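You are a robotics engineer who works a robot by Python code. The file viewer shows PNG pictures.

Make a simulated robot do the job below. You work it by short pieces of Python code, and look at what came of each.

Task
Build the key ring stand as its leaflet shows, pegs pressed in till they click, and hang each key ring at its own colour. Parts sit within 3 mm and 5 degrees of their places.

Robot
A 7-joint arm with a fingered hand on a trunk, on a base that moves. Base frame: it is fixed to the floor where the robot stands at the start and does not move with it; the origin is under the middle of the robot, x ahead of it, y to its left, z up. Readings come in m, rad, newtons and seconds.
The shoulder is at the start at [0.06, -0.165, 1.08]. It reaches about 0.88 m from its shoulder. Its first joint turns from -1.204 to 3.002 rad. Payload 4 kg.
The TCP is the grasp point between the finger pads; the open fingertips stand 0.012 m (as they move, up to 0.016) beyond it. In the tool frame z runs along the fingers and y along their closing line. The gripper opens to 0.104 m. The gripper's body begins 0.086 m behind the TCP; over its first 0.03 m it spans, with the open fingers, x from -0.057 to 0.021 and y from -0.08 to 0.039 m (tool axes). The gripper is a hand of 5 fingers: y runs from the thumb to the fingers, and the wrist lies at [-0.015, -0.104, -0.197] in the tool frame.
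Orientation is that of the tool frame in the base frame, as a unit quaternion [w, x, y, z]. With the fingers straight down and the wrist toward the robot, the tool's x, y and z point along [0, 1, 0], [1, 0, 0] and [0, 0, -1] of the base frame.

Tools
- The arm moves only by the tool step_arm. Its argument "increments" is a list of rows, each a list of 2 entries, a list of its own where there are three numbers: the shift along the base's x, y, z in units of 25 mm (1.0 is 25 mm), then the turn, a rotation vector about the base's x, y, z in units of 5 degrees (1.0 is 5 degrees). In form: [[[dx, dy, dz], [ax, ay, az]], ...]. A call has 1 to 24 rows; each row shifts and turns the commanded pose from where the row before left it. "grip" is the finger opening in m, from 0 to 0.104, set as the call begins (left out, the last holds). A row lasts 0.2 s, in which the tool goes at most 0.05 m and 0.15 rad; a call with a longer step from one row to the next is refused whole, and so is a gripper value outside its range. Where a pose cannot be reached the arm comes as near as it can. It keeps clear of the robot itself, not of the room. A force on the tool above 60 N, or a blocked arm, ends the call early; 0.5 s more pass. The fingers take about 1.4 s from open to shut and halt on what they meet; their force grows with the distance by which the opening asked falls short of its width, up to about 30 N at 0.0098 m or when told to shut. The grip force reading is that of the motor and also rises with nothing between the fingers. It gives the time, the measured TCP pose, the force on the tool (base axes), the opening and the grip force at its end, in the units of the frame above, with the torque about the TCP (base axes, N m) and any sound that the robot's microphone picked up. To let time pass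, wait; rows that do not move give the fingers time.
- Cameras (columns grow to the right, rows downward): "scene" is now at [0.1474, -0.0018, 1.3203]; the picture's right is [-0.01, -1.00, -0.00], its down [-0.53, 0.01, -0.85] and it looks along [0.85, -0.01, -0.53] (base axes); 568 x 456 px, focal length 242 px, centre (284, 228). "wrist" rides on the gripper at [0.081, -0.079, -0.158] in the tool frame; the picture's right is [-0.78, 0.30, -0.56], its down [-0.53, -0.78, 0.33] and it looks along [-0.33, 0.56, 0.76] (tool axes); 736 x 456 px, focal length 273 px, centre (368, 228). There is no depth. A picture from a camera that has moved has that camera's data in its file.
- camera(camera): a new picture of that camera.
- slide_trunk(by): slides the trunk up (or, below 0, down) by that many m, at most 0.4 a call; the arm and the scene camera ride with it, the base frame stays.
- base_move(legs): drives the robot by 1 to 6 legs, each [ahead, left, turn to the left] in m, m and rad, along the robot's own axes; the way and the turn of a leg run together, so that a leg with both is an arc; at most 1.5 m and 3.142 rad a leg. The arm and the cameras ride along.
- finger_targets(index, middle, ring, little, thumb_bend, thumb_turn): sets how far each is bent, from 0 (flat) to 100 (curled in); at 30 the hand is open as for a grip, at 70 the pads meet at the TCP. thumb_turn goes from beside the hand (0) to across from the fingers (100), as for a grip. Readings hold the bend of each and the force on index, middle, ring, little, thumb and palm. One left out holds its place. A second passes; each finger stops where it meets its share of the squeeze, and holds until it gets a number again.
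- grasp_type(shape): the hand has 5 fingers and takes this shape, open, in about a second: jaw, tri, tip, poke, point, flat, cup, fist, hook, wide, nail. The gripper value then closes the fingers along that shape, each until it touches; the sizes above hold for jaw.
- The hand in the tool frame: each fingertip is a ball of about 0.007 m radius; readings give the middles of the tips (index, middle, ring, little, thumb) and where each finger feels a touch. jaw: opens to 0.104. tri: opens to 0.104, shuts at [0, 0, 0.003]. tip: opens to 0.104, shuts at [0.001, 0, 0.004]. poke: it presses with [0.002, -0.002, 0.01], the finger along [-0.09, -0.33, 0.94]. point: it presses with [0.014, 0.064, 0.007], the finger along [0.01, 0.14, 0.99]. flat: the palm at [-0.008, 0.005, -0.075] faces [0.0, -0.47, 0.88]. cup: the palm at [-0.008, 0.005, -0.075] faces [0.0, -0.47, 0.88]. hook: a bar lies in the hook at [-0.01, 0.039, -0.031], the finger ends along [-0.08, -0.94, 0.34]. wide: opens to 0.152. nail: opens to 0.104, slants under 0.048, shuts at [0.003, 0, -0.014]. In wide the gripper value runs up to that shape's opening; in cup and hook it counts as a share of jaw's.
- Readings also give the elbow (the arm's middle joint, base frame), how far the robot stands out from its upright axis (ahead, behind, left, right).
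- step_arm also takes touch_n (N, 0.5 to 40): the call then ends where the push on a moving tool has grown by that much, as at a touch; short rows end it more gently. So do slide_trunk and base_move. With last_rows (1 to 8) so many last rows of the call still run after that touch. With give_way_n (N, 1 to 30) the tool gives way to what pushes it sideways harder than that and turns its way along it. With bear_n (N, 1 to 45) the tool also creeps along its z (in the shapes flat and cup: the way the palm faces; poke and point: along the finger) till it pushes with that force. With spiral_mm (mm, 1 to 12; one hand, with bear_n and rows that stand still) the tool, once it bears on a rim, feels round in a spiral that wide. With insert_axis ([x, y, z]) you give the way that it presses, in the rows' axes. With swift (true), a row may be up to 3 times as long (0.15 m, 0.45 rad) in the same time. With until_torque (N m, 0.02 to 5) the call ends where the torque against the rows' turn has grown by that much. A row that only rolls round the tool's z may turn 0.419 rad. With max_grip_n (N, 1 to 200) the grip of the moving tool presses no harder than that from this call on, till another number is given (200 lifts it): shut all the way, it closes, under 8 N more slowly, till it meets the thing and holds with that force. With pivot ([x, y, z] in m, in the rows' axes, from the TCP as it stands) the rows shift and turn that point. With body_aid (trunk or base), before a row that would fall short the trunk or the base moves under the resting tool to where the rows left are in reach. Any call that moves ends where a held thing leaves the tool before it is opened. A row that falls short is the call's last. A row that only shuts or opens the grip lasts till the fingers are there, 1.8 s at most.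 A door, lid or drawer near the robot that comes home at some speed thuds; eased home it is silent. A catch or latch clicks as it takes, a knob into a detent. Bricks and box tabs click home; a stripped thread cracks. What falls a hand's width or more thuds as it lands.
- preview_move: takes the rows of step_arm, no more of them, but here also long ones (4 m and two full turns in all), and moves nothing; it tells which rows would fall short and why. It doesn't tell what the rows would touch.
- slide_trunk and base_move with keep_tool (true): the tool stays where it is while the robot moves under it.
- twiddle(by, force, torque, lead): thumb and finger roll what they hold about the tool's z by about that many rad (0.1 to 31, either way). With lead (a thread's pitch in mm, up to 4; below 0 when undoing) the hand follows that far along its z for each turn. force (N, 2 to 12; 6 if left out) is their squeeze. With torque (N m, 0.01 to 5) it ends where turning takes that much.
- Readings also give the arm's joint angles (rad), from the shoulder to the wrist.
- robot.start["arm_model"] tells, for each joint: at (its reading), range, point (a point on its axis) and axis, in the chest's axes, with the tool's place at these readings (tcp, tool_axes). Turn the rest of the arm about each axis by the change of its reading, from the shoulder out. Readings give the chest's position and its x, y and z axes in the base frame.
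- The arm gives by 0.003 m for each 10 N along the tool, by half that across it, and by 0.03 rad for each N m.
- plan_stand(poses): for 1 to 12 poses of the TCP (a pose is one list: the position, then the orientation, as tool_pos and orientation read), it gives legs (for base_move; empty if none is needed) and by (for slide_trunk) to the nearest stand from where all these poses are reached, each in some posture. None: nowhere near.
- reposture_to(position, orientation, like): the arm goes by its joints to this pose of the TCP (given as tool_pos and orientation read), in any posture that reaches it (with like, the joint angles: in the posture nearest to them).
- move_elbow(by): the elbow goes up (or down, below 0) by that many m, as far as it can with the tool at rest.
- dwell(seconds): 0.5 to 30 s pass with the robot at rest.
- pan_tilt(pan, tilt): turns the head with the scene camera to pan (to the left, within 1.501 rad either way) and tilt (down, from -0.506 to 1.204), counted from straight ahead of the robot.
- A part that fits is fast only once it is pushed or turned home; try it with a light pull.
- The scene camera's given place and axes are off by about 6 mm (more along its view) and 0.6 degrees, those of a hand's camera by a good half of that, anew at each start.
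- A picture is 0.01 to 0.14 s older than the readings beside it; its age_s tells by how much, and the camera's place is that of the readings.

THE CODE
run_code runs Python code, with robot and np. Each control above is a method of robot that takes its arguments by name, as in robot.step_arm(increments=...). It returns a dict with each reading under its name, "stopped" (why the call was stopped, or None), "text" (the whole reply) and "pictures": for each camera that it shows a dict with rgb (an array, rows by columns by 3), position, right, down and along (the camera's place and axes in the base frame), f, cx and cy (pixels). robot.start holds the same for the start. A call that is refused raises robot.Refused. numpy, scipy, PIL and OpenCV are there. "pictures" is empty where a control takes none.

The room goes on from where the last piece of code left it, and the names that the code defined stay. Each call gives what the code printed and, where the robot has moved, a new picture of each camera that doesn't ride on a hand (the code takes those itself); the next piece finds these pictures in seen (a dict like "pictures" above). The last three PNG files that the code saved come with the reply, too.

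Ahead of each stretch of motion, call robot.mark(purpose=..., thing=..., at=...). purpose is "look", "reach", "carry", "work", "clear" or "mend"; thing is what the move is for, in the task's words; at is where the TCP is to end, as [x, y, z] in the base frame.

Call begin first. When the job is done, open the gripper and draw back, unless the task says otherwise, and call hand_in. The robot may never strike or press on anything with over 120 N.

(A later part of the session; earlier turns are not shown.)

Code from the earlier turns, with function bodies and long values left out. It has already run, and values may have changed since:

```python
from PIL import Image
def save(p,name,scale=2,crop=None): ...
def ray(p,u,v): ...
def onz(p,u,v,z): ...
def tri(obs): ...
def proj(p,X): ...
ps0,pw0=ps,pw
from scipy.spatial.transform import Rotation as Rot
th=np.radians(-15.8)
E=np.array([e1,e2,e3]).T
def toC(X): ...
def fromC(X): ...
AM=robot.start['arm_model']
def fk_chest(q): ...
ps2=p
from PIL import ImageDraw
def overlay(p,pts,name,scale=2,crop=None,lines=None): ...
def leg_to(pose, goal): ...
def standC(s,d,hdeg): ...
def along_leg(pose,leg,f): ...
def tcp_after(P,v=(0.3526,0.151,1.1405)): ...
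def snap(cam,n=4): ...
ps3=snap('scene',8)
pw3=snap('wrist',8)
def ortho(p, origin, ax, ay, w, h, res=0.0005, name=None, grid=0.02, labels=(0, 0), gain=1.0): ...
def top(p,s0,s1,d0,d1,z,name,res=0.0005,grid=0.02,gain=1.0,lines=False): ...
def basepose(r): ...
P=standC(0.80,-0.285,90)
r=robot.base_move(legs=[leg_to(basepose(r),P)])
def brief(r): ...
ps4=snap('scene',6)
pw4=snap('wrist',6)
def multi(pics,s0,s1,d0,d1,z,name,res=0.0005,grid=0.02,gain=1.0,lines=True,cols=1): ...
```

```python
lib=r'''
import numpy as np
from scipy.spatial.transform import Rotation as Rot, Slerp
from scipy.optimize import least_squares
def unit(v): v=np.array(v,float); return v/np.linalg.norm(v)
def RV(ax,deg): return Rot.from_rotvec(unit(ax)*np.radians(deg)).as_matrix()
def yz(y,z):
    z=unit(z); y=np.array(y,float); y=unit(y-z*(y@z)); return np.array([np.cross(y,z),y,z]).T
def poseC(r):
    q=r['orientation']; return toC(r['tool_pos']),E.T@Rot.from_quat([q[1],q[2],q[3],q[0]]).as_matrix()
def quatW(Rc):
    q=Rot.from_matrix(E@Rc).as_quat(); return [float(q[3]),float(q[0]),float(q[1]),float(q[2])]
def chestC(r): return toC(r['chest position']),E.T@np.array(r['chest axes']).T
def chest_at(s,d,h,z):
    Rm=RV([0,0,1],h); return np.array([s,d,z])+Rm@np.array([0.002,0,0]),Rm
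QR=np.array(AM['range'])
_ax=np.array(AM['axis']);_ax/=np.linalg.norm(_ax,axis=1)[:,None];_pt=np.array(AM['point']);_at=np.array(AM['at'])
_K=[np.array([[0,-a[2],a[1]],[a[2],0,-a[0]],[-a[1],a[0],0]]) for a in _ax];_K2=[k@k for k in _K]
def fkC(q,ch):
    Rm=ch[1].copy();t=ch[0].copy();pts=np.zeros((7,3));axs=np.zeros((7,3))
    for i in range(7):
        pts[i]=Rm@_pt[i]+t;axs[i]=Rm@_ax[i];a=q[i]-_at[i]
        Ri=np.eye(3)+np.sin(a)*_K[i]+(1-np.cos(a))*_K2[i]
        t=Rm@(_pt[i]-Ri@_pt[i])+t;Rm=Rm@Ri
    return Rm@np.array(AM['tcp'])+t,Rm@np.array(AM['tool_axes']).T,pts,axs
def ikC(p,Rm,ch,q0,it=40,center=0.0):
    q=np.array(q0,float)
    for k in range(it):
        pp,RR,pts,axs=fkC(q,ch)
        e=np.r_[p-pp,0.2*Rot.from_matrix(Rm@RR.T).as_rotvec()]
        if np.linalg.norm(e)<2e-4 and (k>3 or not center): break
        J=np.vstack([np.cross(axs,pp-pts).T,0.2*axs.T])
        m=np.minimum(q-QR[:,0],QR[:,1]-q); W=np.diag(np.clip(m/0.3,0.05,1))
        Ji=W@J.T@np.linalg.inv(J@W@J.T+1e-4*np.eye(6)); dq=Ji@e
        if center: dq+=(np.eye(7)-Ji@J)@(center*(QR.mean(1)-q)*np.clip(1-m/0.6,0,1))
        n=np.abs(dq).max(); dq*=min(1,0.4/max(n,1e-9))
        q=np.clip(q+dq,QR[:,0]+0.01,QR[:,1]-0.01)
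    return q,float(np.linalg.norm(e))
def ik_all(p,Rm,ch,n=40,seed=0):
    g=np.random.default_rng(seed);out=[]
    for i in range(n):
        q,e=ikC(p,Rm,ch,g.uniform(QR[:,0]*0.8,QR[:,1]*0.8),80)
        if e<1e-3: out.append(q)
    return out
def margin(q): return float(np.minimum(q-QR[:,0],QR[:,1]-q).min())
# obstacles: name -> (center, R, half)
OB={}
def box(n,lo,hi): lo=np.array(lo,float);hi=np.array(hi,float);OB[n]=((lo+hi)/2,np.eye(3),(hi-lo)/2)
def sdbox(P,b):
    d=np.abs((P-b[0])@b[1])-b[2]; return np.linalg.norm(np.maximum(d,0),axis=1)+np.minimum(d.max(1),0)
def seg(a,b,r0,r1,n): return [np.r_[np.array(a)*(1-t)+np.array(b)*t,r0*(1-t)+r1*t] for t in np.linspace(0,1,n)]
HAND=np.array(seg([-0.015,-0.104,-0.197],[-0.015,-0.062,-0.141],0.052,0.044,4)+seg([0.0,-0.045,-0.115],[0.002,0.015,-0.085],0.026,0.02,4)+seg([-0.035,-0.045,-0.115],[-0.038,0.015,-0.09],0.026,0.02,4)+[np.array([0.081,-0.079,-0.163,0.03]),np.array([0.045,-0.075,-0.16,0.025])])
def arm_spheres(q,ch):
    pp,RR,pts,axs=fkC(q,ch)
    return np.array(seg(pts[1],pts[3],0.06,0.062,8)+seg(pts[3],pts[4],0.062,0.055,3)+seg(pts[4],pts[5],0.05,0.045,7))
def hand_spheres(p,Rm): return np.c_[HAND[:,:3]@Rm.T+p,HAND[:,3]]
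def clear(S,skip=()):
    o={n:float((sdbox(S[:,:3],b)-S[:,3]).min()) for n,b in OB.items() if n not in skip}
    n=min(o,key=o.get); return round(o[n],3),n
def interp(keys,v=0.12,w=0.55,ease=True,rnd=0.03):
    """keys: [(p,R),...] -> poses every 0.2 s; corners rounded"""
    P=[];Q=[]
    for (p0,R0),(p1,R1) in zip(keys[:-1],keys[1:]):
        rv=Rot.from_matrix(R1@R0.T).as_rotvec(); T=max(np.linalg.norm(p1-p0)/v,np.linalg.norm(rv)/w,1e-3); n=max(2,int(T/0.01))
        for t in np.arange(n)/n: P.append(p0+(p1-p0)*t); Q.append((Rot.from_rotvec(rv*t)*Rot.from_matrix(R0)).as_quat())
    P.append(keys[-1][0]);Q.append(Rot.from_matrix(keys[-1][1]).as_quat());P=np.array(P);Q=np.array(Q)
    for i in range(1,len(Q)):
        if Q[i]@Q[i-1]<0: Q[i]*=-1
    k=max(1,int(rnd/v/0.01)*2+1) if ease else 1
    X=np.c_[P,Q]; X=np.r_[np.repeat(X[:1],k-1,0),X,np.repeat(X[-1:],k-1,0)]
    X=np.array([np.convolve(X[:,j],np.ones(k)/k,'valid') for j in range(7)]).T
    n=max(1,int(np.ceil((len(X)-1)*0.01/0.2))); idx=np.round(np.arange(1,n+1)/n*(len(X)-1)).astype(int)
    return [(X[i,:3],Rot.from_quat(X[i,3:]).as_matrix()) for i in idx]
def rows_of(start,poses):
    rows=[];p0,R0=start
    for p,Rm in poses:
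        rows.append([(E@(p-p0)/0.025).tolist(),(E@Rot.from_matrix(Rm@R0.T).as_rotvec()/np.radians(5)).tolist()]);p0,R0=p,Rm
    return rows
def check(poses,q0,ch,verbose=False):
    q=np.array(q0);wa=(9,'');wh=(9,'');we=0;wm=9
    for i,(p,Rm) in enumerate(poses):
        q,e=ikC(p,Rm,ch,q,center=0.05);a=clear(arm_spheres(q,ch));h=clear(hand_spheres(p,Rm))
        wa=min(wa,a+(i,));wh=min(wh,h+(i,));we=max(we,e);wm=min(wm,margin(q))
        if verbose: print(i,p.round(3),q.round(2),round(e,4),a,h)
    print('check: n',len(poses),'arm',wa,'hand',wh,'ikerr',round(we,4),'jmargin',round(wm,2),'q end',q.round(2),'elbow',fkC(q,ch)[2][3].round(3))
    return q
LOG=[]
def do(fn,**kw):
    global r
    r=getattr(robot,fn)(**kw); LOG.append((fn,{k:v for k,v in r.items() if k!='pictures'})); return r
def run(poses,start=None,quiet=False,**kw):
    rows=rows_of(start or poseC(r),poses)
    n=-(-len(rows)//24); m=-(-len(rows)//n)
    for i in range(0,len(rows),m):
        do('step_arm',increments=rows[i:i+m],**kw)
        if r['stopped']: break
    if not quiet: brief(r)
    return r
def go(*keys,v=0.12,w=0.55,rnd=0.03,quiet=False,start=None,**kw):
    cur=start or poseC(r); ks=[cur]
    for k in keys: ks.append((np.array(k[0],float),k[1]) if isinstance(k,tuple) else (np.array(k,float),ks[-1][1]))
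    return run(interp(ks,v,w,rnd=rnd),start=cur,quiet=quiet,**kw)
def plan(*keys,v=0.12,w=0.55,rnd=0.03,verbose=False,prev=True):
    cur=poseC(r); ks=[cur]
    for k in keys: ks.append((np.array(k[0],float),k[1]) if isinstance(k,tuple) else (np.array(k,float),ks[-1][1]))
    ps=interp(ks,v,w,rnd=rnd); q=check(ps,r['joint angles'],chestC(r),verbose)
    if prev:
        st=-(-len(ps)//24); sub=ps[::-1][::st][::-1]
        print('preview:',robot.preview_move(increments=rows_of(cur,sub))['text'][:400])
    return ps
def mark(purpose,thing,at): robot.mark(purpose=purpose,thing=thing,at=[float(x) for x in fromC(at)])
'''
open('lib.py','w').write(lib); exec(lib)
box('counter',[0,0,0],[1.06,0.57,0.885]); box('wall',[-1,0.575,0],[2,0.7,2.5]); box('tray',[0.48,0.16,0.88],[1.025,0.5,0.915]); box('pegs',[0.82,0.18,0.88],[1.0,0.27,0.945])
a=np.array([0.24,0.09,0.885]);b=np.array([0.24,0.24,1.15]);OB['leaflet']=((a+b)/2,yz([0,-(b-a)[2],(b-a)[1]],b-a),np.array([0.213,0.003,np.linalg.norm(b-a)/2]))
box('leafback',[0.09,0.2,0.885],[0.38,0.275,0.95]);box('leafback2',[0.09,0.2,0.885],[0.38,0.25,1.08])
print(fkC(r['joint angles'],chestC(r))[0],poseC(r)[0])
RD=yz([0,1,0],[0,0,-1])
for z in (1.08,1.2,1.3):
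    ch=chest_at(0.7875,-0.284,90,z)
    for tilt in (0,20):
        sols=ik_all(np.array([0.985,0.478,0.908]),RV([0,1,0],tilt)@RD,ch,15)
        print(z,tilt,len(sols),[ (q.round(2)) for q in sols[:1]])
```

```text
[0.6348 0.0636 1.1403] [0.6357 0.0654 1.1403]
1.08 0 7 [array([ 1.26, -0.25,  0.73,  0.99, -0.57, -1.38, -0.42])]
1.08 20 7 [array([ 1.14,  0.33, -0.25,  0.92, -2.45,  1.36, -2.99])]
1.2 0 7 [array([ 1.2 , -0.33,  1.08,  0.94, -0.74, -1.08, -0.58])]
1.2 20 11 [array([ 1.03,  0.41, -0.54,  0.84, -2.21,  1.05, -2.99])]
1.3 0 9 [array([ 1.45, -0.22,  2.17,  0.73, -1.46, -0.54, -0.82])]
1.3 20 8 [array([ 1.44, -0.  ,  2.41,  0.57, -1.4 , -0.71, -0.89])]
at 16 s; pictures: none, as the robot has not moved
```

```python
ch=chestC(r); pV=np.array([0.975,0.42,1.03]); RVw=RV([0,1,0],10)@RD
sols=[q for q in ik_all(pV,RVw,ch,60) if q[5]<0]
sols.sort(key=lambda q:q[2])
q0=np.array(r['joint angles'])
for q in sols:
    el=fkC(q,ch)[2][3]
    path=[q0+(q-q0)*t for t in np.linspace(0,1,15)]
    T=np.array([fkC(a,ch)[0] for a in path]); u=unit(T[-1]-T[0]); dev=np.linalg.norm(np.cross(T-T[0],u),axis=1).max()
    c=min(min(clear(arm_spheres(a,ch)),clear(hand_spheres(*fkC(a,ch)[:2]))) for a in path)
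    print(q.round(2),el.round(2),round(margin(q),2),'dev',round(dev,2),'zmax',T[:,2].max().round(2),c)
ps=plan((pV,RVw),(np.array([0.985,0.478,0.91]),RD))
```

```text
[ 2.31  0.5  -2.55  1.22  2.31 -0.7   0.4 ] [1.1  0.01 1.27] 0.01 dev 0.26 zmax 1.24 (0.1, 'wall')
[ 2.03  0.69 -1.95  1.22  1.75 -0.99  0.58] [1.15 0.02 1.2 ] 0.62 dev 0.3 zmax 1.33 (0.099, 'wall')
[ 1.96  0.7  -1.81  1.21  1.66 -1.05  0.59] [1.16 0.03 1.18] 0.75 dev 0.31 zmax 1.35 (0.099, 'wall')
[ 1.84  0.72 -1.59  1.22  1.51 -1.15  0.59] [1.16 0.03 1.15] 0.86 dev 0.33 zmax 1.38 (0.099, 'wall')
[ 1.83  0.72 -1.58  1.22  1.51 -1.15  0.59] [1.16 0.03 1.15] 0.85 dev 0.33 zmax 1.38 (0.099, 'wall')
[ 1.58  0.67 -1.12  1.22  1.23 -1.36  0.55] [1.15 0.05 1.09] 0.65 dev 0.37 zmax 1.44 (0.098, 'wall')
[ 1.45  0.6  -0.85  1.22  1.05 -1.48  0.49] [1.13 0.06 1.06] 0.52 dev 0.39 zmax 1.47 (0.099, 'wall')
[ 1.42  0.58 -0.77  1.22  1.   -1.52  0.47] [1.12 0.07 1.05] 0.49 dev 0.4 zmax 1.48 (0.099, 'wall')
[ 1.4   0.57 -0.75  1.22  0.98 -1.53  0.46] [1.12 0.07 1.05] 0.48 dev 0.4 zmax 1.49 (0.099, 'wall')
[ 1.4   0.57 -0.75  1.22  0.98 -1.53  0.46] [1.12 0.07 1.05] 0.48 dev 0.4 zmax 1.49 (0.099, 'wall')
[ 1.38  0.54 -0.69  1.22  0.94 -1.55  0.44] [1.12 0.07 1.04] 0.45 dev 0.41 zmax 1.5 (0.099, 'wall')
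[ 1.28  0.39 -0.37  1.22  0.67 -1.69  0.31] [1.07 0.08 1.01] 0.32 dev 0.44 zmax 1.54 (0.06, 'counter')
[ 1.26  0.33 -0.27  1.22  0.57 -1.73  0.26] [1.06 0.09 1.  ] 0.28 dev 0.46 zmax 1.56 (0.052, 'counter')
[ 1.24  0.2  -0.07  1.22  0.35 -1.79  0.13] [1.02 0.1  0.99] 0.22 dev 0.48 zmax 1.59 (0.032, 'pegs')
[ 1.23  0.19 -0.05  1.22  0.34 -1.79  0.12] [1.01 0.1  0.99] 0.21 dev 0.49 zmax 1.59 (0.031, 'pegs')
[ 1.23  0.18 -0.03  1.22  0.32 -1.8   0.11] [1.01 0.1  0.99] 0.21 dev 0.49 zmax 1.59 (0.03, 'pegs')
[ 1.23  0.13  0.04  1.22  0.23 -1.81  0.05] [0.99 0.1  0.99] 0.19 dev 0.5 zmax 1.6 (0.028, 'pegs')
[ 1.32 -0.18  0.53  1.22 -0.32 -1.8  -0.29] [0.9  0.1  1.01] 0.21 dev 0.57 zmax 1.67 (0.04, 'pegs')
[ 1.37 -0.24  0.65  1.22 -0.45 -1.77 -0.37] [0.88 0.1  1.03] 0.16 dev 0.59 zmax 1.68 (0.051, 'pegs')
[-0.91  2.56  0.8   1.22  2.07 -0.8   0.5 ] [1.13 0.01 1.25] 0.01 dev 0.45 zmax 1.28 (0.104, 'counter')
[-0.91  2.56  0.8   1.22  2.07 -0.8   0.5 ] [1.13 0.01 1.25] 0.01 dev 0.45 zmax 1.28 (0.104, 'counter')
[-0.93  2.54  0.83  1.22  2.04 -0.82  0.51] [1.13 0.01 1.24] 0.02 dev 0.45 zmax 1.28 (0.103, 'counter')
[ 1.53 -0.38  1.01  1.22 -0.78 -1.64 -0.55] [0.84 0.1  1.08] 0.02 dev 0.64 zmax 1.71 (0.093, 'pegs')
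[-1.14  2.44  1.26  1.22  1.7  -1.02  0.59] [1.15 0.02 1.19] 0.01 dev 0.49 zmax 1.29 (0.089, 'counter')
[ 2.11 -0.39  2.08  1.22 -1.56 -1.11 -0.77] [0.84 0.05 1.23] 0.01 dev 0.79 zmax 1.73 (0.12, 'wall')
[ 2.31 -0.21  2.55  1.22 -2.   -0.84 -0.7 ] [0.89 0.03 1.29] 0.01 dev 0.84 zmax 1.73 (0.12, 'wall')
[ 2.31 -0.21  2.56  1.22 -2.   -0.84 -0.7 ] [0.89 0.03 1.29] 0.01 dev 0.84 zmax 1.73 (0.12, 'wall')
check: n 29 arm (0.127, 'pegs', 28) hand (0.06, 'tray', 28) ikerr 0.0001 jmargin 0.22 q end [ 1.74  0.54 -1.85  0.97 -1.65  0.92 -2.62] elbow [1.109 0.072 1.125]
preview: every row is in reach
fingertips at the last pose, as now bent (base frame): [[1.383, -0.09, 0.907], [1.4, -0.094, 0.906], [1.416, -0.099, 0.91], [1.43, -0.105, 0.929], [1.357, -0.205, 0.908]]
at 16 s; pictures: scene
```

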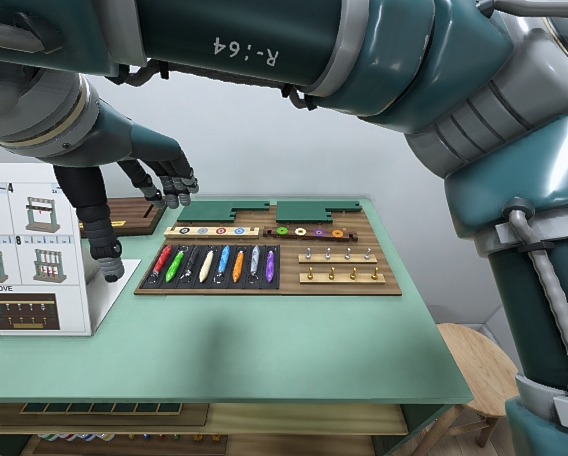

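```python
mark('reach','the first side panel',[0.985,0.478,0.91])
do('grasp_type',shape='tip'); print(r['fingertips'],r['bend'],r['width'])
go((pV,RD),v=0.16,grip=0.062); print(r['fingertips'])
pw5=snap('wrist',6); ps5=snap('scene',4)
save(pw5,'a.png',2)
```

```text
[[0.0001, 0.0578, 0.0017], [-0.0081, -0.003, -0.0453], [-0.0259, -0.0087, -0.0494], [-0.0367, -0.0092, -0.0555], [-0.0002, -0.0591, 0.0017]] [31.0, 92.0, 92.0, 92.0, 30.0, 97.0] 0.0978
stopped None | tcpC [0.9731 0.4185 1.0311] F [-0.0418 -0.2197  0.3   ] M [ 0.0096  0.0027 -0.01  ] w 0.0622 gf 0.0
  axesC [-1.    -0.001  0.002] [-0.001  1.    -0.   ] [-0.002 -0.    -1.   ] q [1.843, 0.663, -1.571, 1.253, -1.787, 1.262, -2.519]
  ff [0.0, 0.1, 0.1, 0.0, 0.1, 0.0] bend [46.0, 93.0, 95.0, 96.0, 46.0, 100.0] baseC [ 0.7878 -0.284 ] 90.1 chestz 1.0804 elbowC [1.1457 0.0433 1.1532]
  >> joints allow a turn about the tool's z of: [1.571, -0.349]
[[-0.0004, 0.0379, 0.004], [-0.0085, -0.0039, -0.0476], [-0.0252, -0.0076, -0.0555], [-0.0368, -0.0084, -0.0609], [0.0001, -0.0387, 0.0037]]
at 22 s; pictures: scene, a.png
```

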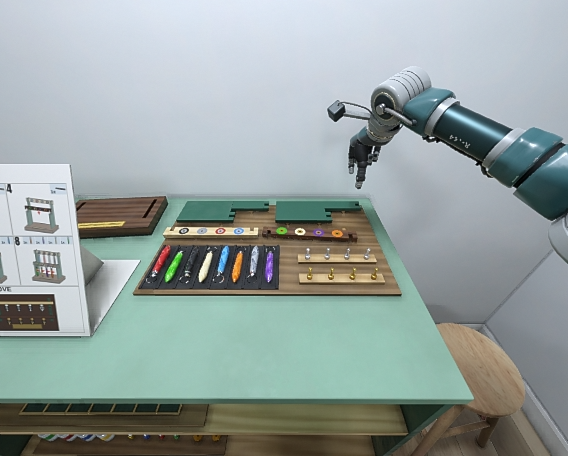

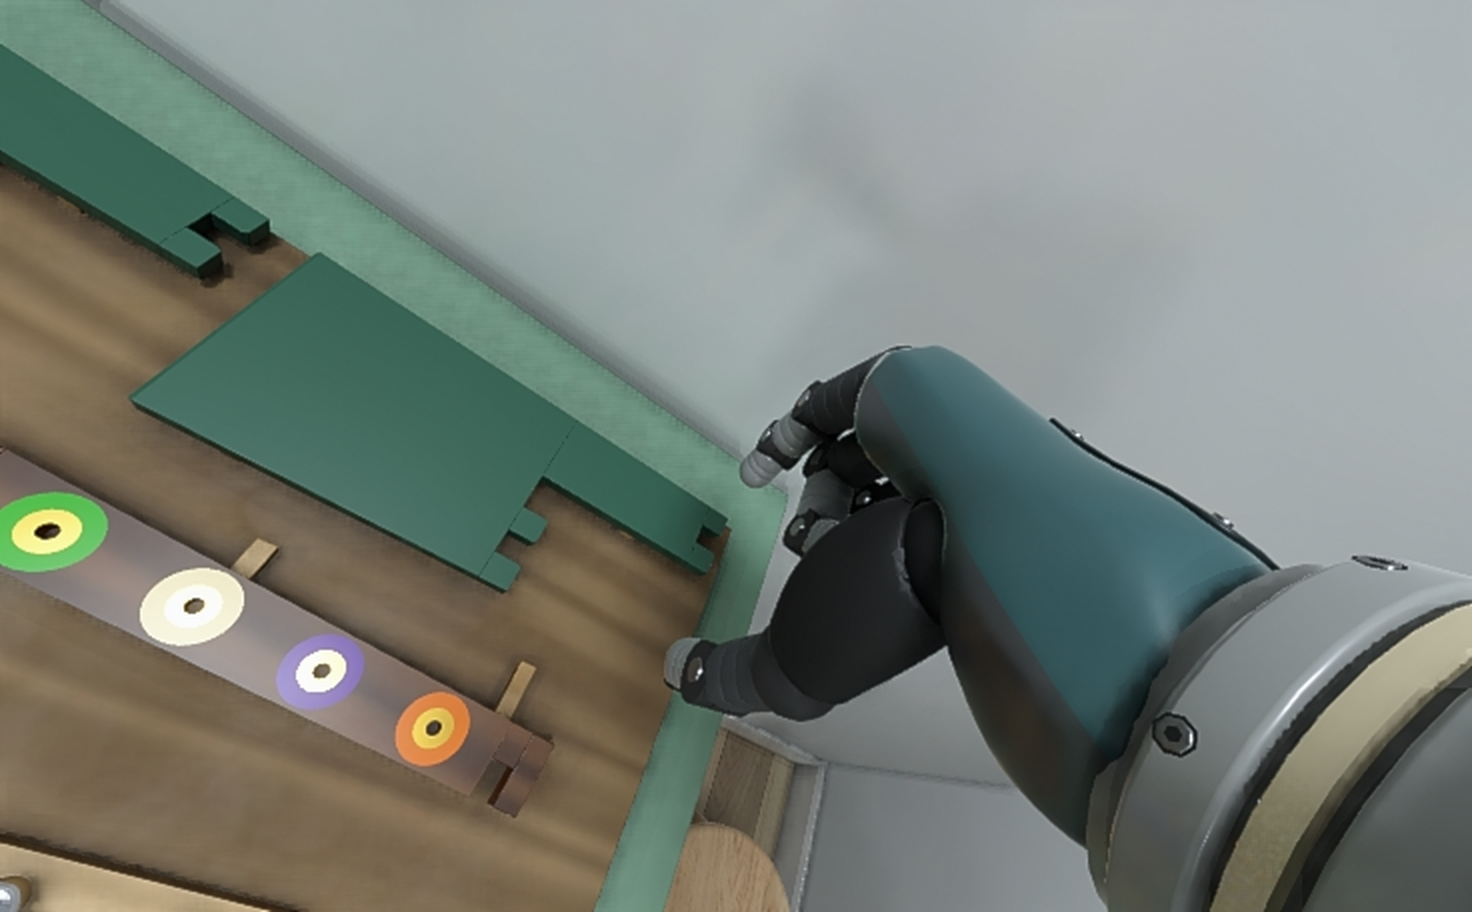

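```python
multi([pw5,ps5],0.70,1.04,0.32,0.52,0.908,'a.png',res=0.0003,grid=0.02,gain=1.4,lines=False)
save(ps5,'b.png',6,(315,55,470,200))
```

```text
at 22 s; pictures: a.png, b.png
```

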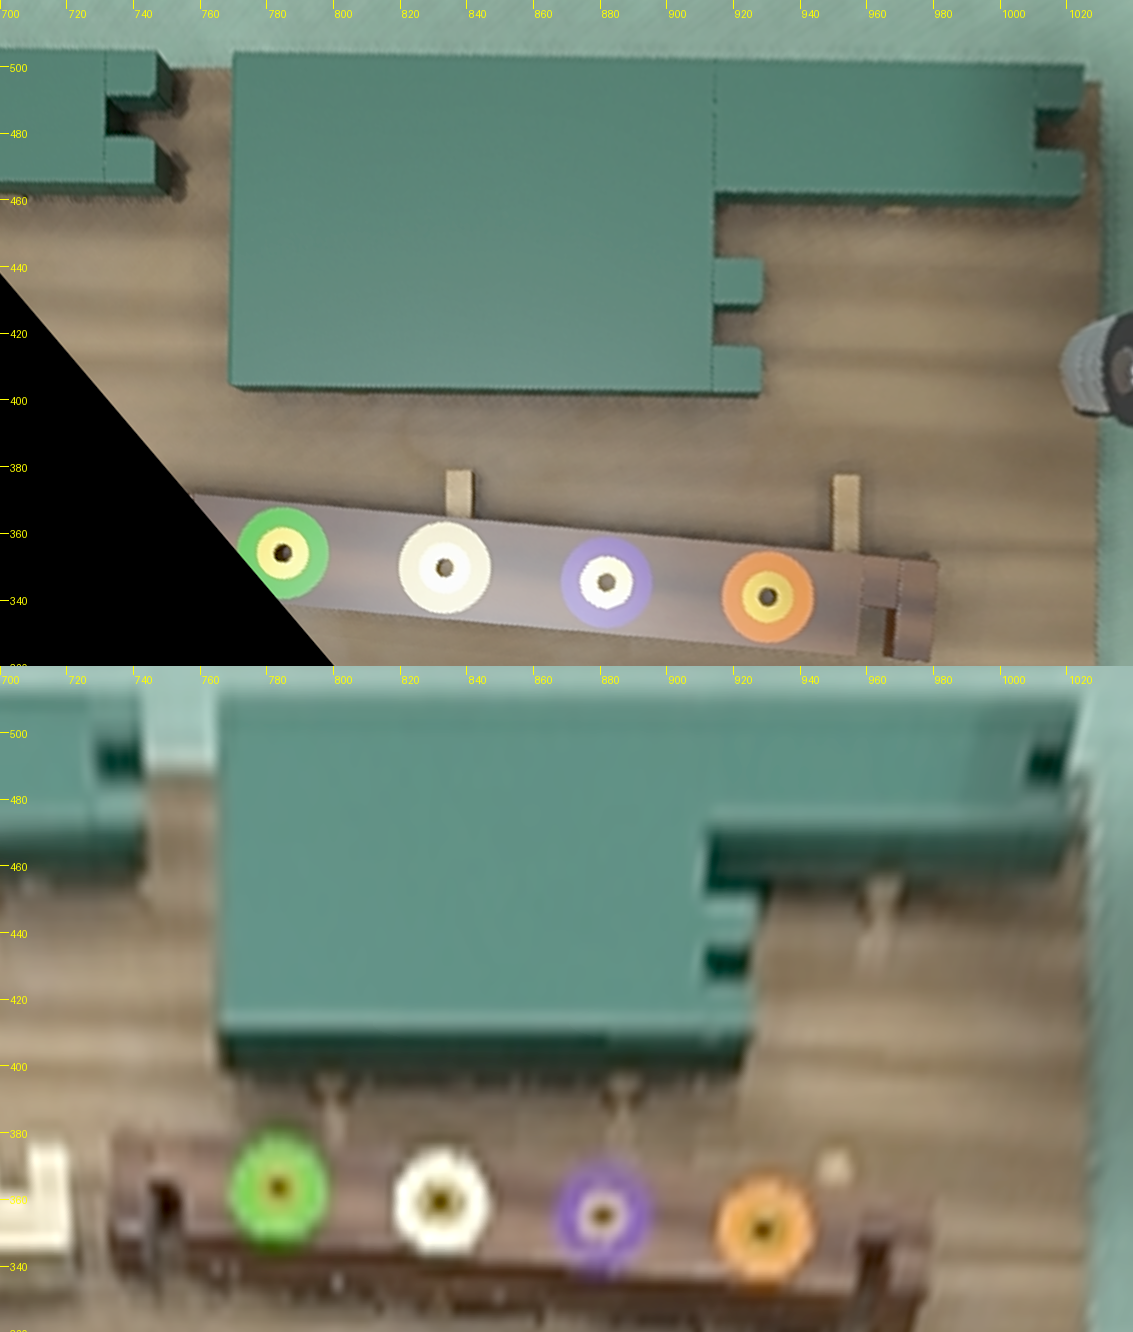

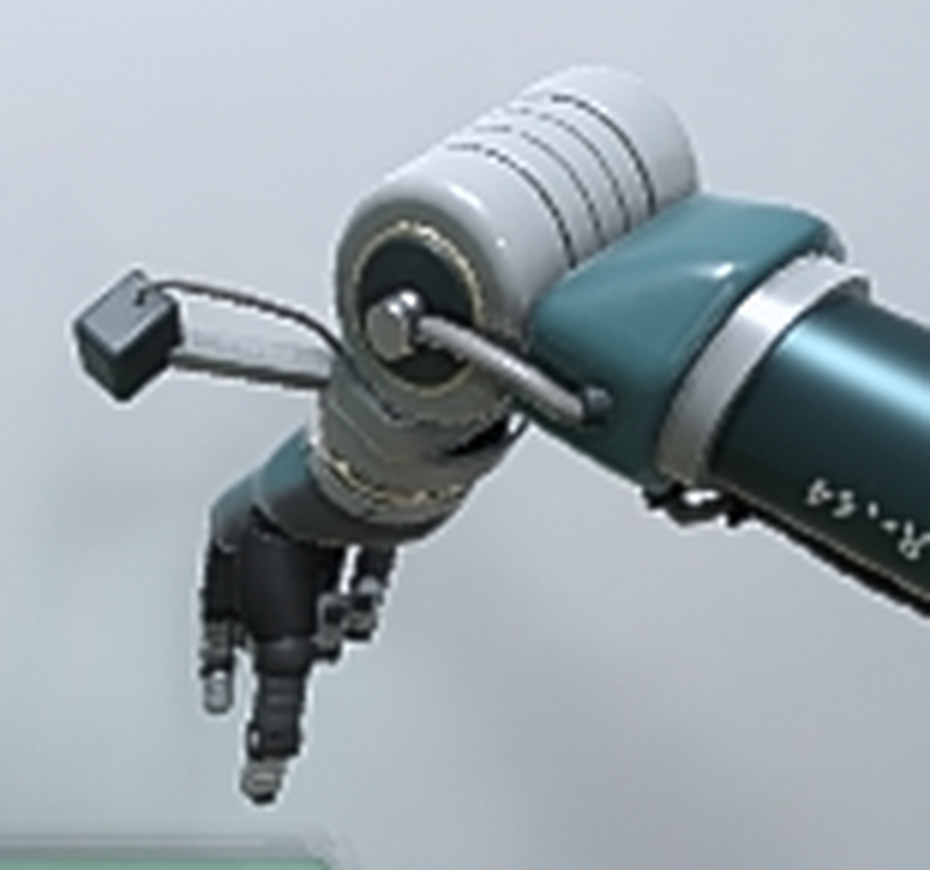

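```python
lib2=r'''
from scipy.ndimage import map_coordinates
CAL={'wrist':np.zeros(6),'scene':np.zeros(6)}
def camof(p): return 'wrist' if p['f']>260 else 'scene'
def camC(p,cal=None,extra=None):
    c=np.array(CAL[camof(p)] if cal is None else cal[camof(p)])
    if extra is not None: c=c+extra
    M=np.array([p['right'],p['down'],p['along']]).T; U,_,Vt=np.linalg.svd(M); M=E.T@(U@Vt)
    return toC(p['position'])+M@c[3:], M@Rot.from_rotvec(c[:3]).as_matrix()
def cal_pic(p):
    o,M=camC(p); q=dict(p); q['position']=fromC(o); q['right'],q['down'],q['along']=(E@M).T; return q
def prj(p,X,cam=None):
    o,M=cam or camC(p); d=(np.atleast_2d(X)-o)@M
    return np.c_[p['cx']+p['f']*d[:,0]/d[:,2],p['cy']+p['f']*d[:,1]/d[:,2]]
def rayC(p,u,v):
    o,M=camC(p); return o,unit(M@np.array([(u-p['cx'])/p['f'],(v-p['cy'])/p['f'],1]))
def onplane(p,u,v,P0,n):
    o,d=rayC(p,u,v); return o+d*((np.array(P0)-o)@n)/(d@np.array(n))
def triC(obs):
    A=np.zeros((3,3));b=np.zeros(3)
    for p,u,v in obs:
        o,d=rayC(p,u,v);M=np.eye(3)-np.outer(d,d);A+=M;b+=M@o
    X=np.linalg.solve(A,b); return X,[ (prj(p,X)[0]-[u,v]).round(1).tolist() for p,u,v in obs]
def line(a,b,n=8,m=0.08):
    a=np.array(a,float);b=np.array(b,float);t=np.linspace(m,1-m,n)[:,None]; return np.c_[a+(b-a)*t,np.tile(unit(b-a),(n,1))]
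def circ(c,rad,u=(1,0,0),v=(0,1,0),n=12):
    t=np.arange(n)/n*2*np.pi;u=np.array(u,float);v=np.array(v,float)
    return np.c_[np.array(c)+rad*(np.cos(t)[:,None]*u+np.sin(t)[:,None]*v),-np.sin(t)[:,None]*u+np.cos(t)[:,None]*v]
def xf(S,p,Rm): return np.c_[S[:,:3]@Rm.T+p,S[:,3:]@Rm.T]
def find_edges(p,S,rng,cam=None,thr=4.0,uv0=None):
    uv=prj(p,S[:,:3],cam);tg=prj(p,S[:,:3]+1e-4*S[:,3:],cam)-uv;tg/=np.linalg.norm(tg,axis=1)[:,None];nr=np.c_[-tg[:,1],tg[:,0]]
    if '_f' not in p: p['_f']=np.asarray(p['rgb'],np.float32)
    ts=np.arange(-rng-0.5,rng+0.501,0.125);prof=0
    for a in (-1,0,1):
        pts=uv[:,None]+nr[:,None]*ts[None,:,None]+a*tg[:,None]
        prof=prof+np.stack([map_coordinates(p['_f'][...,c],[pts[...,1]-.5,pts[...,0]-.5],order=1,mode='nearest') for c in range(3)],-1)/3
    prof=25*np.log(prof+25)*3
    g=np.linalg.norm(prof[:,8:]-prof[:,:-8],axis=2);tt=ts[4:-4]
    i=(g*np.exp(-0.5*(tt/(1.2*rng))**2)).argmax(1);gm=g[np.arange(len(g)),i]
    w=np.clip(g-0.7*gm[:,None],0,None)*(np.abs(tt[None]-tt[i][:,None])<0.8);t=(w*tt).sum(1)/np.maximum(w.sum(1),1e-9)
    H,W=p['_f'].shape[:2];ok=(gm>thr)&(i>0)&(i<len(tt)-1)&(uv[:,0]>3)&(uv[:,0]<W-3)&(uv[:,1]>3)&(uv[:,1]<H-3)
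    if p.get('mask') is not None:
        ok&=p['mask'][np.clip(uv[:,1].astype(int),0,H-1),np.clip(uv[:,0].astype(int),0,W-1)]==0
    return uv+nr*t[:,None],nr,ok
def fit(model,x0,sig,pics,rngs=(4,2.5,1.5),camfn=None,thr=4.0,verbose=True):
    """model(x,i)->S for picture i ; camfn(x,i)->cam"""
    x0=np.array(x0,float);sig=np.array(sig,float);x=x0.copy()
    cf=camfn or (lambda x,i:camC(pics[i]))
    for rng in rngs:
        ob=[find_edges(p,model(x,i),rng,cf(x,i),thr) for i,p in enumerate(pics)]
        def res(y,split=False):
            xx=x0+y*sig;o=[(((prj(p,model(xx,i)[:,:3],cf(xx,i))-ob[i][0])*ob[i][1]).sum(1))[ob[i][2]] for i,p in enumerate(pics)]
            if split: return o
            e=np.concatenate(o)/0.4; e=np.sign(e)*np.sqrt(np.log1p(e*e))*0.7
            return np.r_[e,y]
        s=least_squares(res,(x-x0)/sig,method='trf',max_nfev=25);x=x0+s.x*sig
    sd=np.sqrt(np.diag(np.linalg.inv(s.jac.T@s.jac)))*sig
    if verbose: print('fit med|res| px',[(round(float(np.median(np.abs(o))),2) if len(o) else None,len(o)) for o in res(s.x,True)])
    return x,sd
def show(p,S,name=None,scale=3,crop=None,gain=1.0,pad=25,ticks=True,col=(255,0,0)):
    uv=prj(p,S[:,:3]) if S is not None and len(S) else np.zeros((0,2))
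    H,W=np.asarray(p['rgb']).shape[:2]
    if crop is None: crop=(max(0,int(uv[:,0].min()-pad)),max(0,int(uv[:,1].min()-pad)),min(W,int(uv[:,0].max()+pad)),min(H,int(uv[:,1].max()+pad)))
    a=np.asarray(p['rgb']); a=(255*(a/255.)**(1/gain)).clip(0,255).astype(np.uint8)
    im=Image.fromarray(a).crop(crop);im=im.resize((int(im.width*scale),int(im.height*scale)),Image.BICUBIC);d=ImageDraw.Draw(im)
    for u,v in uv:
        u=(u-crop[0])*scale-.5;v=(v-crop[1])*scale-.5;d.ellipse([u-1,v-1,u+1,v+1],fill=col)
    if ticks:
        st=10 if scale>=5 else 20 if scale>=2.5 else 50
        for u in range(-(-crop[0]//st)*st,crop[2],st): x=(u-crop[0])*scale;d.line([x,0,x,6],fill=(255,255,0));d.text((x+2,6),str(u),fill=(255,255,0))
        for v in range(-(-crop[1]//st)*st,crop[3],st): y=(v-crop[1])*scale;d.line([0,y,6,y],fill=(255,255,0));d.text((8,y-5),str(v),fill=(255,255,0))
    if name: im.save(name)
    return im
def tile(ims,name,cols=None):
    cols=cols or len(ims);w=max(i.width for i in ims);h=max(i.height for i in ims);rows=-(-len(ims)//cols)
    if rows==1:
        im=Image.new('RGB',(sum(i.width for i in ims),h));x=0
        for a in ims: im.paste(a,(x,0));x+=a.width
    else:
        im=Image.new('RGB',(w*cols,h*rows))
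        for i,a in enumerate(ims): im.paste(a,((i%cols)*w,(i//cols)*h))
    im.save(name)
def handmask(p,rr=None):
    m=Image.new('L',(736,456),0);d=ImageDraw.Draw(m)
    d.polygon([(425,190),(445,168),(480,168),(540,205),(650,275),(736,285),(736,456),(535,456),(480,365),(465,330),(410,366),(378,355),(378,290),(388,255),(392,200)],fill=255)
    if rr is not None:
        pt,Rt=poseC(rr);T=np.array(rr['fingertips'])@Rt.T+pt;uv=prj(p,T)
        for k,b in ((0,(420,195)),(1,(430,220)),(2,(435,235)),(4,(400,335))):
            u,v=uv[k];d.line([(u,v),b],fill=255,width=44);d.ellipse([u-17,v-17,u+17,v+17],fill=255)
    return np.array(m)
def wsnap(n=4):
    p=snap('wrist',n);p['tool']=poseC(r);p['tips']=np.array(r['fingertips']);p['mask']=handmask(p,r);return p
'''
open('lib2.py','w').write(lib2); exec(lib2)
pw5['mask']=handmask(pw5,r);pw5['tool']=poseC(r);pw5['tips']=np.array(r['fingertips']); pw4['mask']=handmask(pw4); pw4['mask'][185:240,368:430]=255
# panel frame: origin bottom-back corner of the upper face, x along the length, y toward the back
def panel_edges(L=0.255,W=0.1,st=0.145,nk=0.039,n=8):
    return np.r_[line([0,0,0],[L,0,0],2*n),line([0,0,0],[0,-W,0],n),line([0,-W,0],[st+.015,-W,0],n),line([st,-nk,0],[L,-nk,0],n),line([L,0,0],[L,-0.013,0],2,.3),line([L,-nk,0],[L,-nk+0.013,0],2,.3),line([st+.015,-W,0],[st+.015,-W+.013,0],2,.3),line([st+.015,-W+.026,0],[st+.015,-W+.039,0],2,.3),line([st,-nk,0],[st,-W+.039,0],3,.25)]
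def discs(pitch,rad): return np.concatenate([circ([(k-1.5)*pitch,0,0],rad) for k in range(4)])
pics=[pw5,pw4,ps5,ps3]
def model(x,i):
    PE=panel_edges(x[14],x[15],x[16],x[17]);D=discs(x[18],x[19])
    S=[xf(PE,np.array([x[0],x[1],x[12]]),RV([0,0,1],x[2])),xf(PE,np.array([x[3],x[4],x[12]]),RV([0,0,1],x[5])),xf(D,np.array([x[6],x[7],x[13]]),RV([0,0,1],x[8])),xf(D,np.array([x[9],x[10],x[13]]),RV([0,0,1],x[11]))]
    return np.concatenate(S)
def pickC(p,s,d,z): return (p,*proj(p,fromC([s/1000,d/1000,z])))
obs={'purple':[pickC(pw5,882,345.3,.908),pickC(ps5,880.7,355,.908),pickC(pw4,876,340,.91)],
 'green':[pickC(pw5,785,354,.908),pickC(ps5,783.5,363.3,.908),pickC(ps3,786,364,.91)],
 'corner':[pickC(pw5,770,504,.908),pickC(pw4,762,492.5,.91),pickC(ps5,765.5,511,.908)],
 'ear':[pickC(pw5,747,504.5,.908),pickC(pw4,741,493.5,.91),pickC(ps4,742,508,.91)],
 'blue':[pickC(pw4,671,349,.91),pickC(ps4,668.5,358.5,.91),pickC(ps3,673,360.5,.91)],
 'black':[pickC(pw4,527.5,352,.91),pickC(ps4,523,359.5,.91),pickC(ps3,528.5,362,.91)],
 'orange':[pickC(pw5,930.3,341,.908),pickC(ps5,929,351,.908)]}
for k,o in obs.items(): print(k,triC(o), triC([a for a in o if a[0]['f']>260])[0] if sum(a[0]['f']>260 for a in o)>1 else '')
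show(pw5,xf(np.c_[pw5['tips'],pw5['tips']],*pw5['tool']),'a.png',6,crop=(310,190,450,370))
```

```text
purple (array([0.8802, 0.3456, 0.9098]), [[-2.2, -1.5], [0.2, 1.7], [1.7, -1.1]]) [0.8816 0.3456 0.9035]
green (array([0.7839, 0.3564, 0.9129]), [[-1.3, -5.5], [0.1, 0.2], [1.1, 0.7]]) 
corner (array([0.7669, 0.506 , 0.9052]), [[-1.8, -1.5], [1.3, -1.4], [0.4, 1.6]]) [0.7673 0.5076 0.8997]
ear (array([0.7441, 0.5055, 0.9062]), [[-2.3, -1.4], [1.1, -1.6], [0.7, 1.5]]) [0.7448 0.5068 0.9015]
blue (array([0.6695, 0.3505, 0.9142]), [[0.8, -2.0], [-0.3, 0.6], [0.7, 0.8]]) 
black (array([0.5265, 0.3518, 0.9148]), [[0.4, -1.9], [-0.1, 0.4], [0.5, 0.7]]) 
orange (array([0.9278, 0.3412, 0.916 ]), [[-1.5, -1.0], [0.6, 0.0]])
at 22 s; pictures: a.png
```

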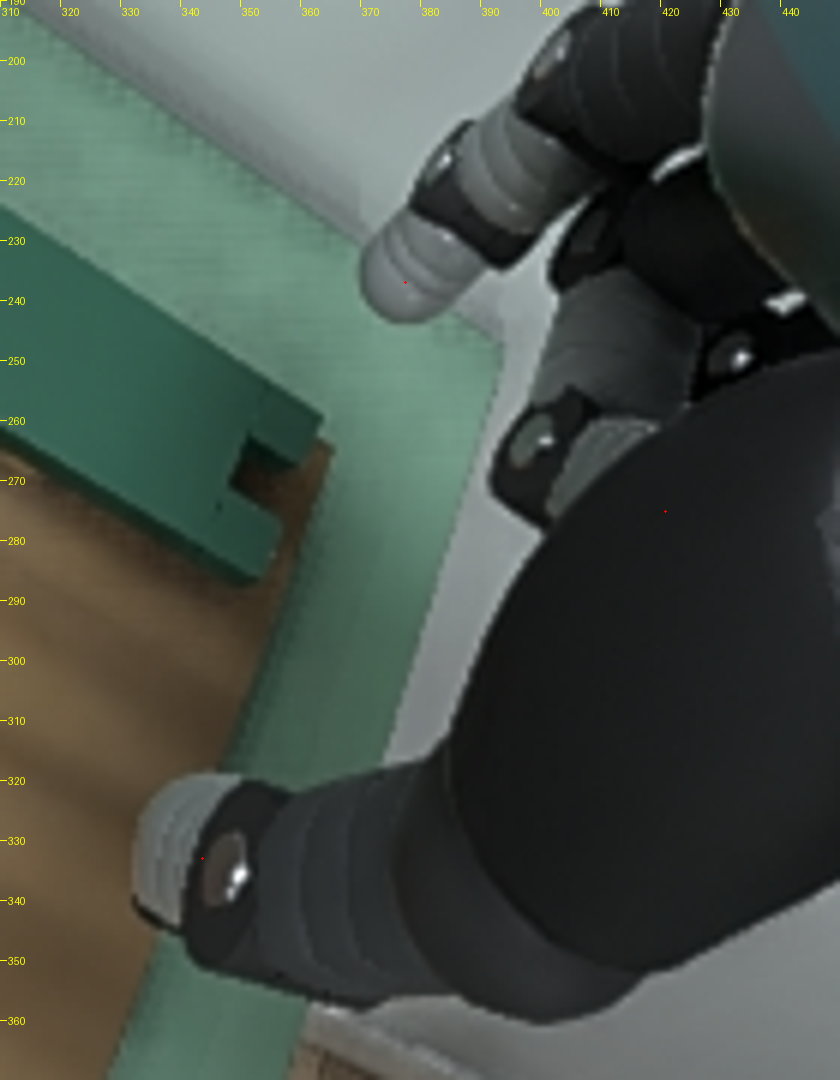

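```python
obs['cornerNR']=[(ps0,511,423),(pw0,481.5,452),(ps3,110,346),(pw3,151.5,258.5)]
obs['cornerNL']=[(ps0,177,331),(pw0,263,234.5)]
names=list(obs); X0=np.array([triC(obs[k])[0] for k in names])
tipobs=[(pw5,pw5['tool'][0]+pw5['tool'][1]@pw5['tips'][0],377.8,236),(pw5,pw5['tool'][0]+pw5['tool'][1]@pw5['tips'][4],345,332)]
sc=np.r_[[.006]*3,[.003]*3,[.0105]*3,[.006]*3]
def res(y):
    cal={'wrist':y[:6]*sc[:6],'scene':y[6:12]*sc[6:]};X=y[12:].reshape(-1,3);o=[y[:12]]
    for k,P in zip(names,X):
        for p,u,v in obs[k]: o.append((prj(p,P,camC(p,cal))[0]-[u,v])/(1.0 if 'cornerN' in k else 0.5))
    for p,P,u,v in tipobs: o.append((prj(p,P,camC(p,cal))[0]-[u,v])/0.7)
    return np.concatenate(o)
s=least_squares(res,np.r_[np.zeros(12),X0.ravel()]); print(s.x[:12]*sc, np.abs(s.fun[12:]).max())
for k,P in zip(names,s.x[12:].reshape(-1,3)): print(k,P)
CAL['wrist']=s.x[:6]*sc[:6];CAL['scene']=s.x[6:12]*sc[6:]
XB=dict(zip(names,s.x[12:].reshape(-1,3)))
x0=np.r_[XB['ear'][0]-0.255,XB['ear'][1],-0.6,XB['corner'][0],XB['corner'][1],-0.6,(XB['blue'][:2]+XB['black'][:2])/2,-0.6,(XB['green'][:2]+XB['orange'][:2])/2,-5.2,XB['corner'][2],XB['purple'][2],.255,.1,.145,.039,.0485,.0137,CAL['wrist'],CAL['scene']]
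sig=np.r_[[.005,.005,2]*4,.005,.005,.005,.003,.003,.002,.001,.001,sc*0.5]
def camfn(x,i): return camC(pics[i],{'wrist':x[20:26],'scene':x[26:32]})
pics=[pw5,pw4,ps5]
x,sd=fit(model,x0,sig,pics,rngs=(2.5,1.5,1.2),camfn=camfn); print(x);print(sd)
CAL['wrist']=x[20:26].copy();CAL['scene']=x[26:32].copy(); xparts=x.copy()
show(pw5,model(x,0),'a.png',3,crop=(0,60,400,420),gain=1.3)
```

```text
[ 0.0013  0.0089 -0.0013 -0.0022  0.0011  0.0001 -0.0068  0.0059  0.002  -0.0002  0.001   0.001 ] 0.6944282719575767
purple [0.8829 0.3453 0.9077]
green [0.787  0.354  0.9085]
corner [0.7698 0.506  0.9031]
ear [0.7471 0.5058 0.9041]
blue [0.6736 0.3508 0.9096]
black [0.5298 0.3526 0.9098]
orange [0.9308 0.341  0.9091]
cornerNR [-0.0011 -0.0059  0.8783]
cornerNL [0.0014 0.5696 0.8827]
fit med|res| px [(0.06, 109), (0.19, 106), (0.15, 191)]
[ 0.4911  0.5086 -0.5711  0.7705  0.5058 -0.6622  0.6018  0.353  -1.2396  0.8591  0.348  -5.1841  0.9055  0.9086  0.2568  0.1008  0.1454  0.0403
  0.0482  0.0136  0.0038  0.0111 -0.0009 -0.0026  0.0015  0.0001 -0.0062  0.0052  0.0042  0.0003  0.0009  0.0009]
[0.0015 0.0016 0.2025 0.0014 0.0013 0.1324 0.0014 0.0015 0.4058 0.0013 0.0012 0.1182 0.0015 0.0014 0.0004 0.0003 0.0004 0.0002 0.0002 0.0001 0.0014
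 0.0017 0.0019 0.0013 0.0012 0.0013 0.0029 0.0028 0.0015 0.002  0.0021 0.0017]
at 22 s; pictures: a.png
```

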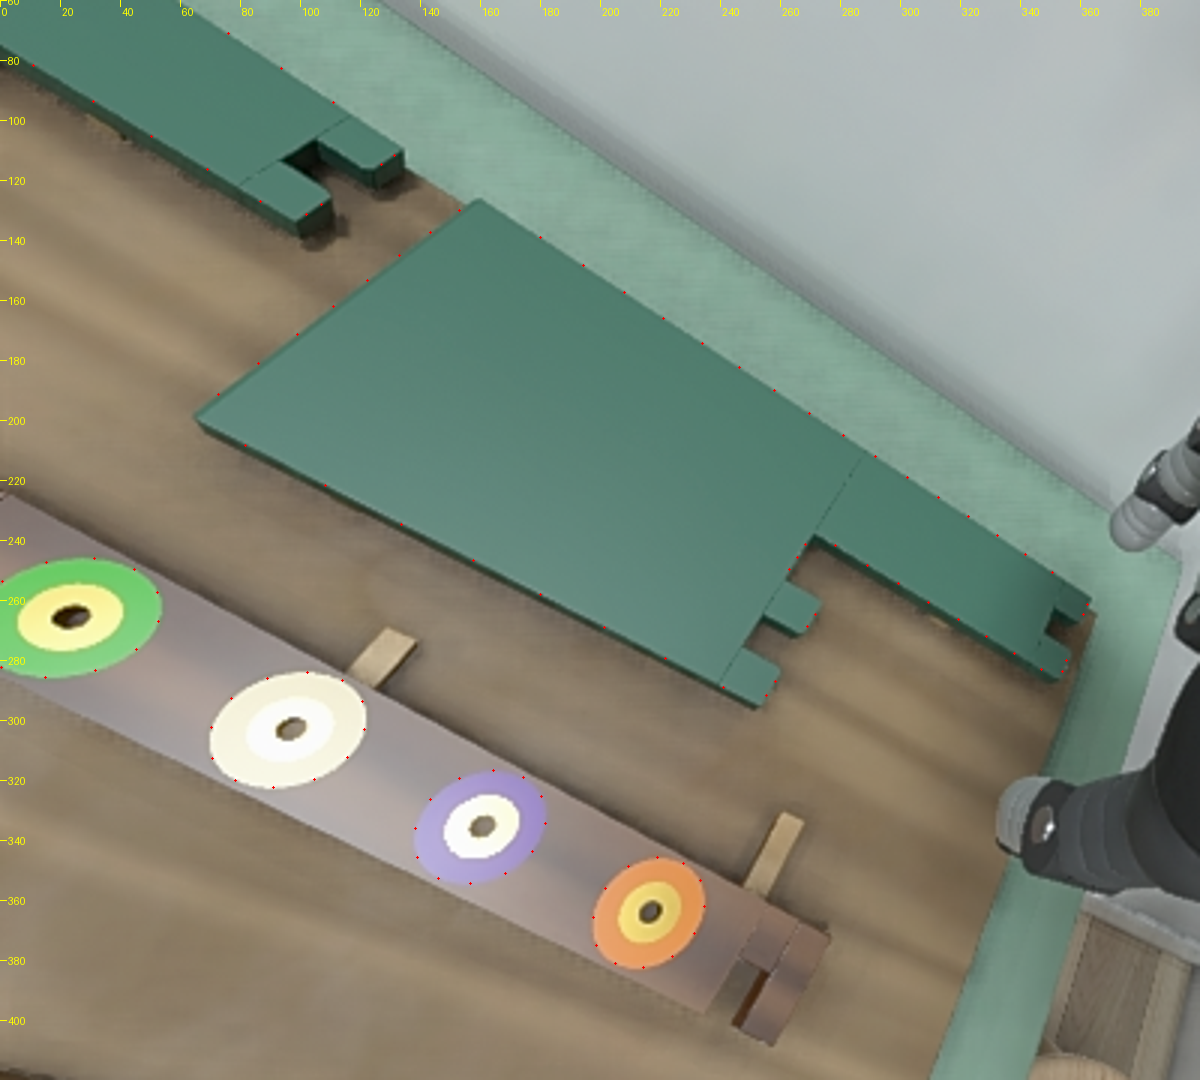

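```python
box('counter',[0,-0.006,0],[1.06,0.57,0.881]); box('tray',[0.48,0.16,0.88],[1.03,0.5,0.91])
HAND=np.array(seg([-0.015,-0.104,-0.197],[-0.015,-0.062,-0.141],0.055,0.04,4)+seg([0.0,-0.045,-0.115],[0.002,0.015,-0.085],0.024,0.02,4)+seg([-0.035,-0.045,-0.115],[-0.038,0.015,-0.09],0.024,0.02,4)+[np.array([0.085,-0.085,-0.167,0.022]),np.array([0.045,-0.08,-0.16,0.015])])
pt,Rt=pw5['tool']
for u,v,xx in [(398,265,-0.002),(402,232,-0.002),(384,218,0.007),(401,200,0.008),(348,335,0.009)]:
    print((u,v),Rt.T@(onplane(pw5,u,v,pt+Rt[:,0]*xx,Rt[:,0])-pt))
def panel_grasp(o,yaw,ztop,xg=0.236,tilt=30):
    Rp=RV([0,0,1],yaw); c=np.array([o[0],o[1],ztop])+Rp@np.array([xg,-0.02,-0.0045]); Rg=Rp@RV([0,1,0],tilt)@RD
    piv=np.array([o[0],o[1],ztop])+Rp@np.array([0,-0.02,-0.015])
    return c,Rg,piv,Rp
def arc_keys(c,Rg,piv,Rp,tilt=30,ths=range(10,91,10)):
    ks=[]
    for t in ths:
        v=RV(Rp[:,1],-t)@(Rp@np.array([np.dot(c-piv,Rp[:,0]),0,0.0045]))
        Rk=RV(Rp[:,1],-max(0,t-(90-tilt)))@Rg
        ks.append((piv+v+Rp[:,0]*0.004*t/90+np.array([0,0,0.002])-Rk[:,2]*0.004,Rk))
    return ks
c,Rg,piv,Rp=panel_grasp(xparts[3:5],xparts[5],0.9062)
pg=c-Rg[:,2]*0.004; print(c,pg)
for z in (1.18,1.22,1.26):
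    ch=chestC(r); ch=(np.r_[ch[0][:2],z],ch[1])
    q,e=ikC(*poseC(r),ch,r['joint angles'])
    check(interp([poseC(r),(pg+[0,0,0.03],Rg),(pg,Rg)]+arc_keys(c,Rg,piv,Rp)),q,ch)
```

```text
(398, 265) [-0.002   0.0028 -0.0311]
(402, 232) [-0.002   0.0313 -0.0253]
(384, 218) [ 0.007   0.045  -0.0101]
(401, 200) [ 0.008   0.0529 -0.0281]
(348, 335) [ 0.009  -0.045  -0.0182]
[1.0063 0.4831 0.9017] [1.0083 0.483  0.9052]
check: n 24 arm (0.141, 'pegs', 7) hand (0.054, 'wall', 21) ikerr 0.0027 jmargin 0.02 q end [ 1.79 -0.01 -1.48  0.53 -1.88  1.26 -2.56] elbow [0.931 0.106 1.256]
check: n 24 arm (0.144, 'pegs', 7) hand (0.054, 'wall', 21) ikerr 0.0114 jmargin 0.01 q end [ 1.73  0.03 -1.5   0.64 -1.93  1.22 -2.48] elbow [0.948 0.111 1.274]
check: n 24 arm (0.146, 'pegs', 7) hand (0.054, 'wall', 21) ikerr 0.0257 jmargin 0.01 q end [ 1.67  0.06 -1.51  0.7  -1.96  1.18 -2.43] elbow [0.958 0.114 1.293]
at 22 s; pictures: none, as the robot has not moved
```

```python
for tilt in (30,20,10):
    c,Rg,piv,Rp=panel_grasp(xparts[3:5],xparts[5],0.9062,tilt=tilt); pg=c-Rg[:,2]*0.004
    print('tilt',tilt)
    ps=plan((pg-Rg[:,2]*0.03,Rg),(pg,Rg),*arc_keys(c,Rg,piv,Rp,tilt,range(10,71,10)))
    sols=[q for q in ik_all(pg,Rg,chestC(r),30) if q[5]>0]; sols.sort(key=lambda q:q[2])
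    for q in sols[::3]: print('   ',q.round(2),fkC(q,chestC(r))[2][3].round(2))
```

```text
tilt 30
check: n 21 arm (0.109, 'counter', 7) hand (0.055, 'wall', 20) ikerr 0.0005 jmargin 0.09 q end [ 1.84  0.23 -1.26  0.59 -1.7   1.27 -2.65] elbow [1.016 0.097 1.173]
preview: every row is in reach
fingertips at the last pose, as now bent (base frame): [[1.256, -0.067, 1.116], [1.269, -0.115, 1.161], [1.285, -0.123, 1.163], [1.298, -0.128, 1.164], [1.235, -0.141, 1.117]]
    [ 1.88  0.51 -2.51  0.8  -0.13  0.64  2.94] [1.11 0.07 1.15]
    [ 1.19  0.45 -0.42  0.8  -2.1   1.23 -2.99] [1.1  0.07 0.98]
    [ 1.79 -0.05  2.21  0.8   1.8   1.1   2.41] [0.96 0.11 1.14]
tilt 20
check: n 21 arm (0.133, 'counter', 7) hand (0.055, 'wall', 20) ikerr 0.0002 jmargin 0.17 q end [ 1.87  0.24 -1.38  0.59 -1.59  1.23 -2.65] elbow [1.018 0.094 1.182]
preview: every row is in reach
fingertips at the last pose, as now bent (base frame): [[1.256, -0.067, 1.116], [1.269, -0.115, 1.161], [1.285, -0.123, 1.163], [1.298, -0.127, 1.164], [1.235, -0.141, 1.117]]
    [ 1.31  0.55 -0.87  0.86 -1.94  1.13 -2.87] [1.12 0.07 1.02]
    [ 1.18  0.39 -0.36  0.86 -2.34  1.3  -2.99] [1.08 0.08 0.98]
tilt 10
check: n 21 arm (0.137, 'pegs', 7) hand (0.055, 'wall', 18) ikerr 0.0001 jmargin 0.26 q end [ 1.93  0.15 -1.54  0.49 -1.57  1.26 -2.71] elbow [0.987 0.093 1.2  ]
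preview: every row is in reach
fingertips at the last pose, as now bent (base frame): [[1.256, -0.067, 1.116], [1.261, -0.113, 1.164], [1.277, -0.12, 1.17], [1.289, -0.125, 1.173], [1.234, -0.141, 1.117]]
    [ 1.35  0.54 -0.97  0.91 -2.06  1.16 -2.82] [1.12 0.07 1.03]
    [ 1.97 -0.08  2.56  0.91  1.19  0.73  2.44] [0.94 0.1  1.2 ]
at 22 s; pictures: scene
```

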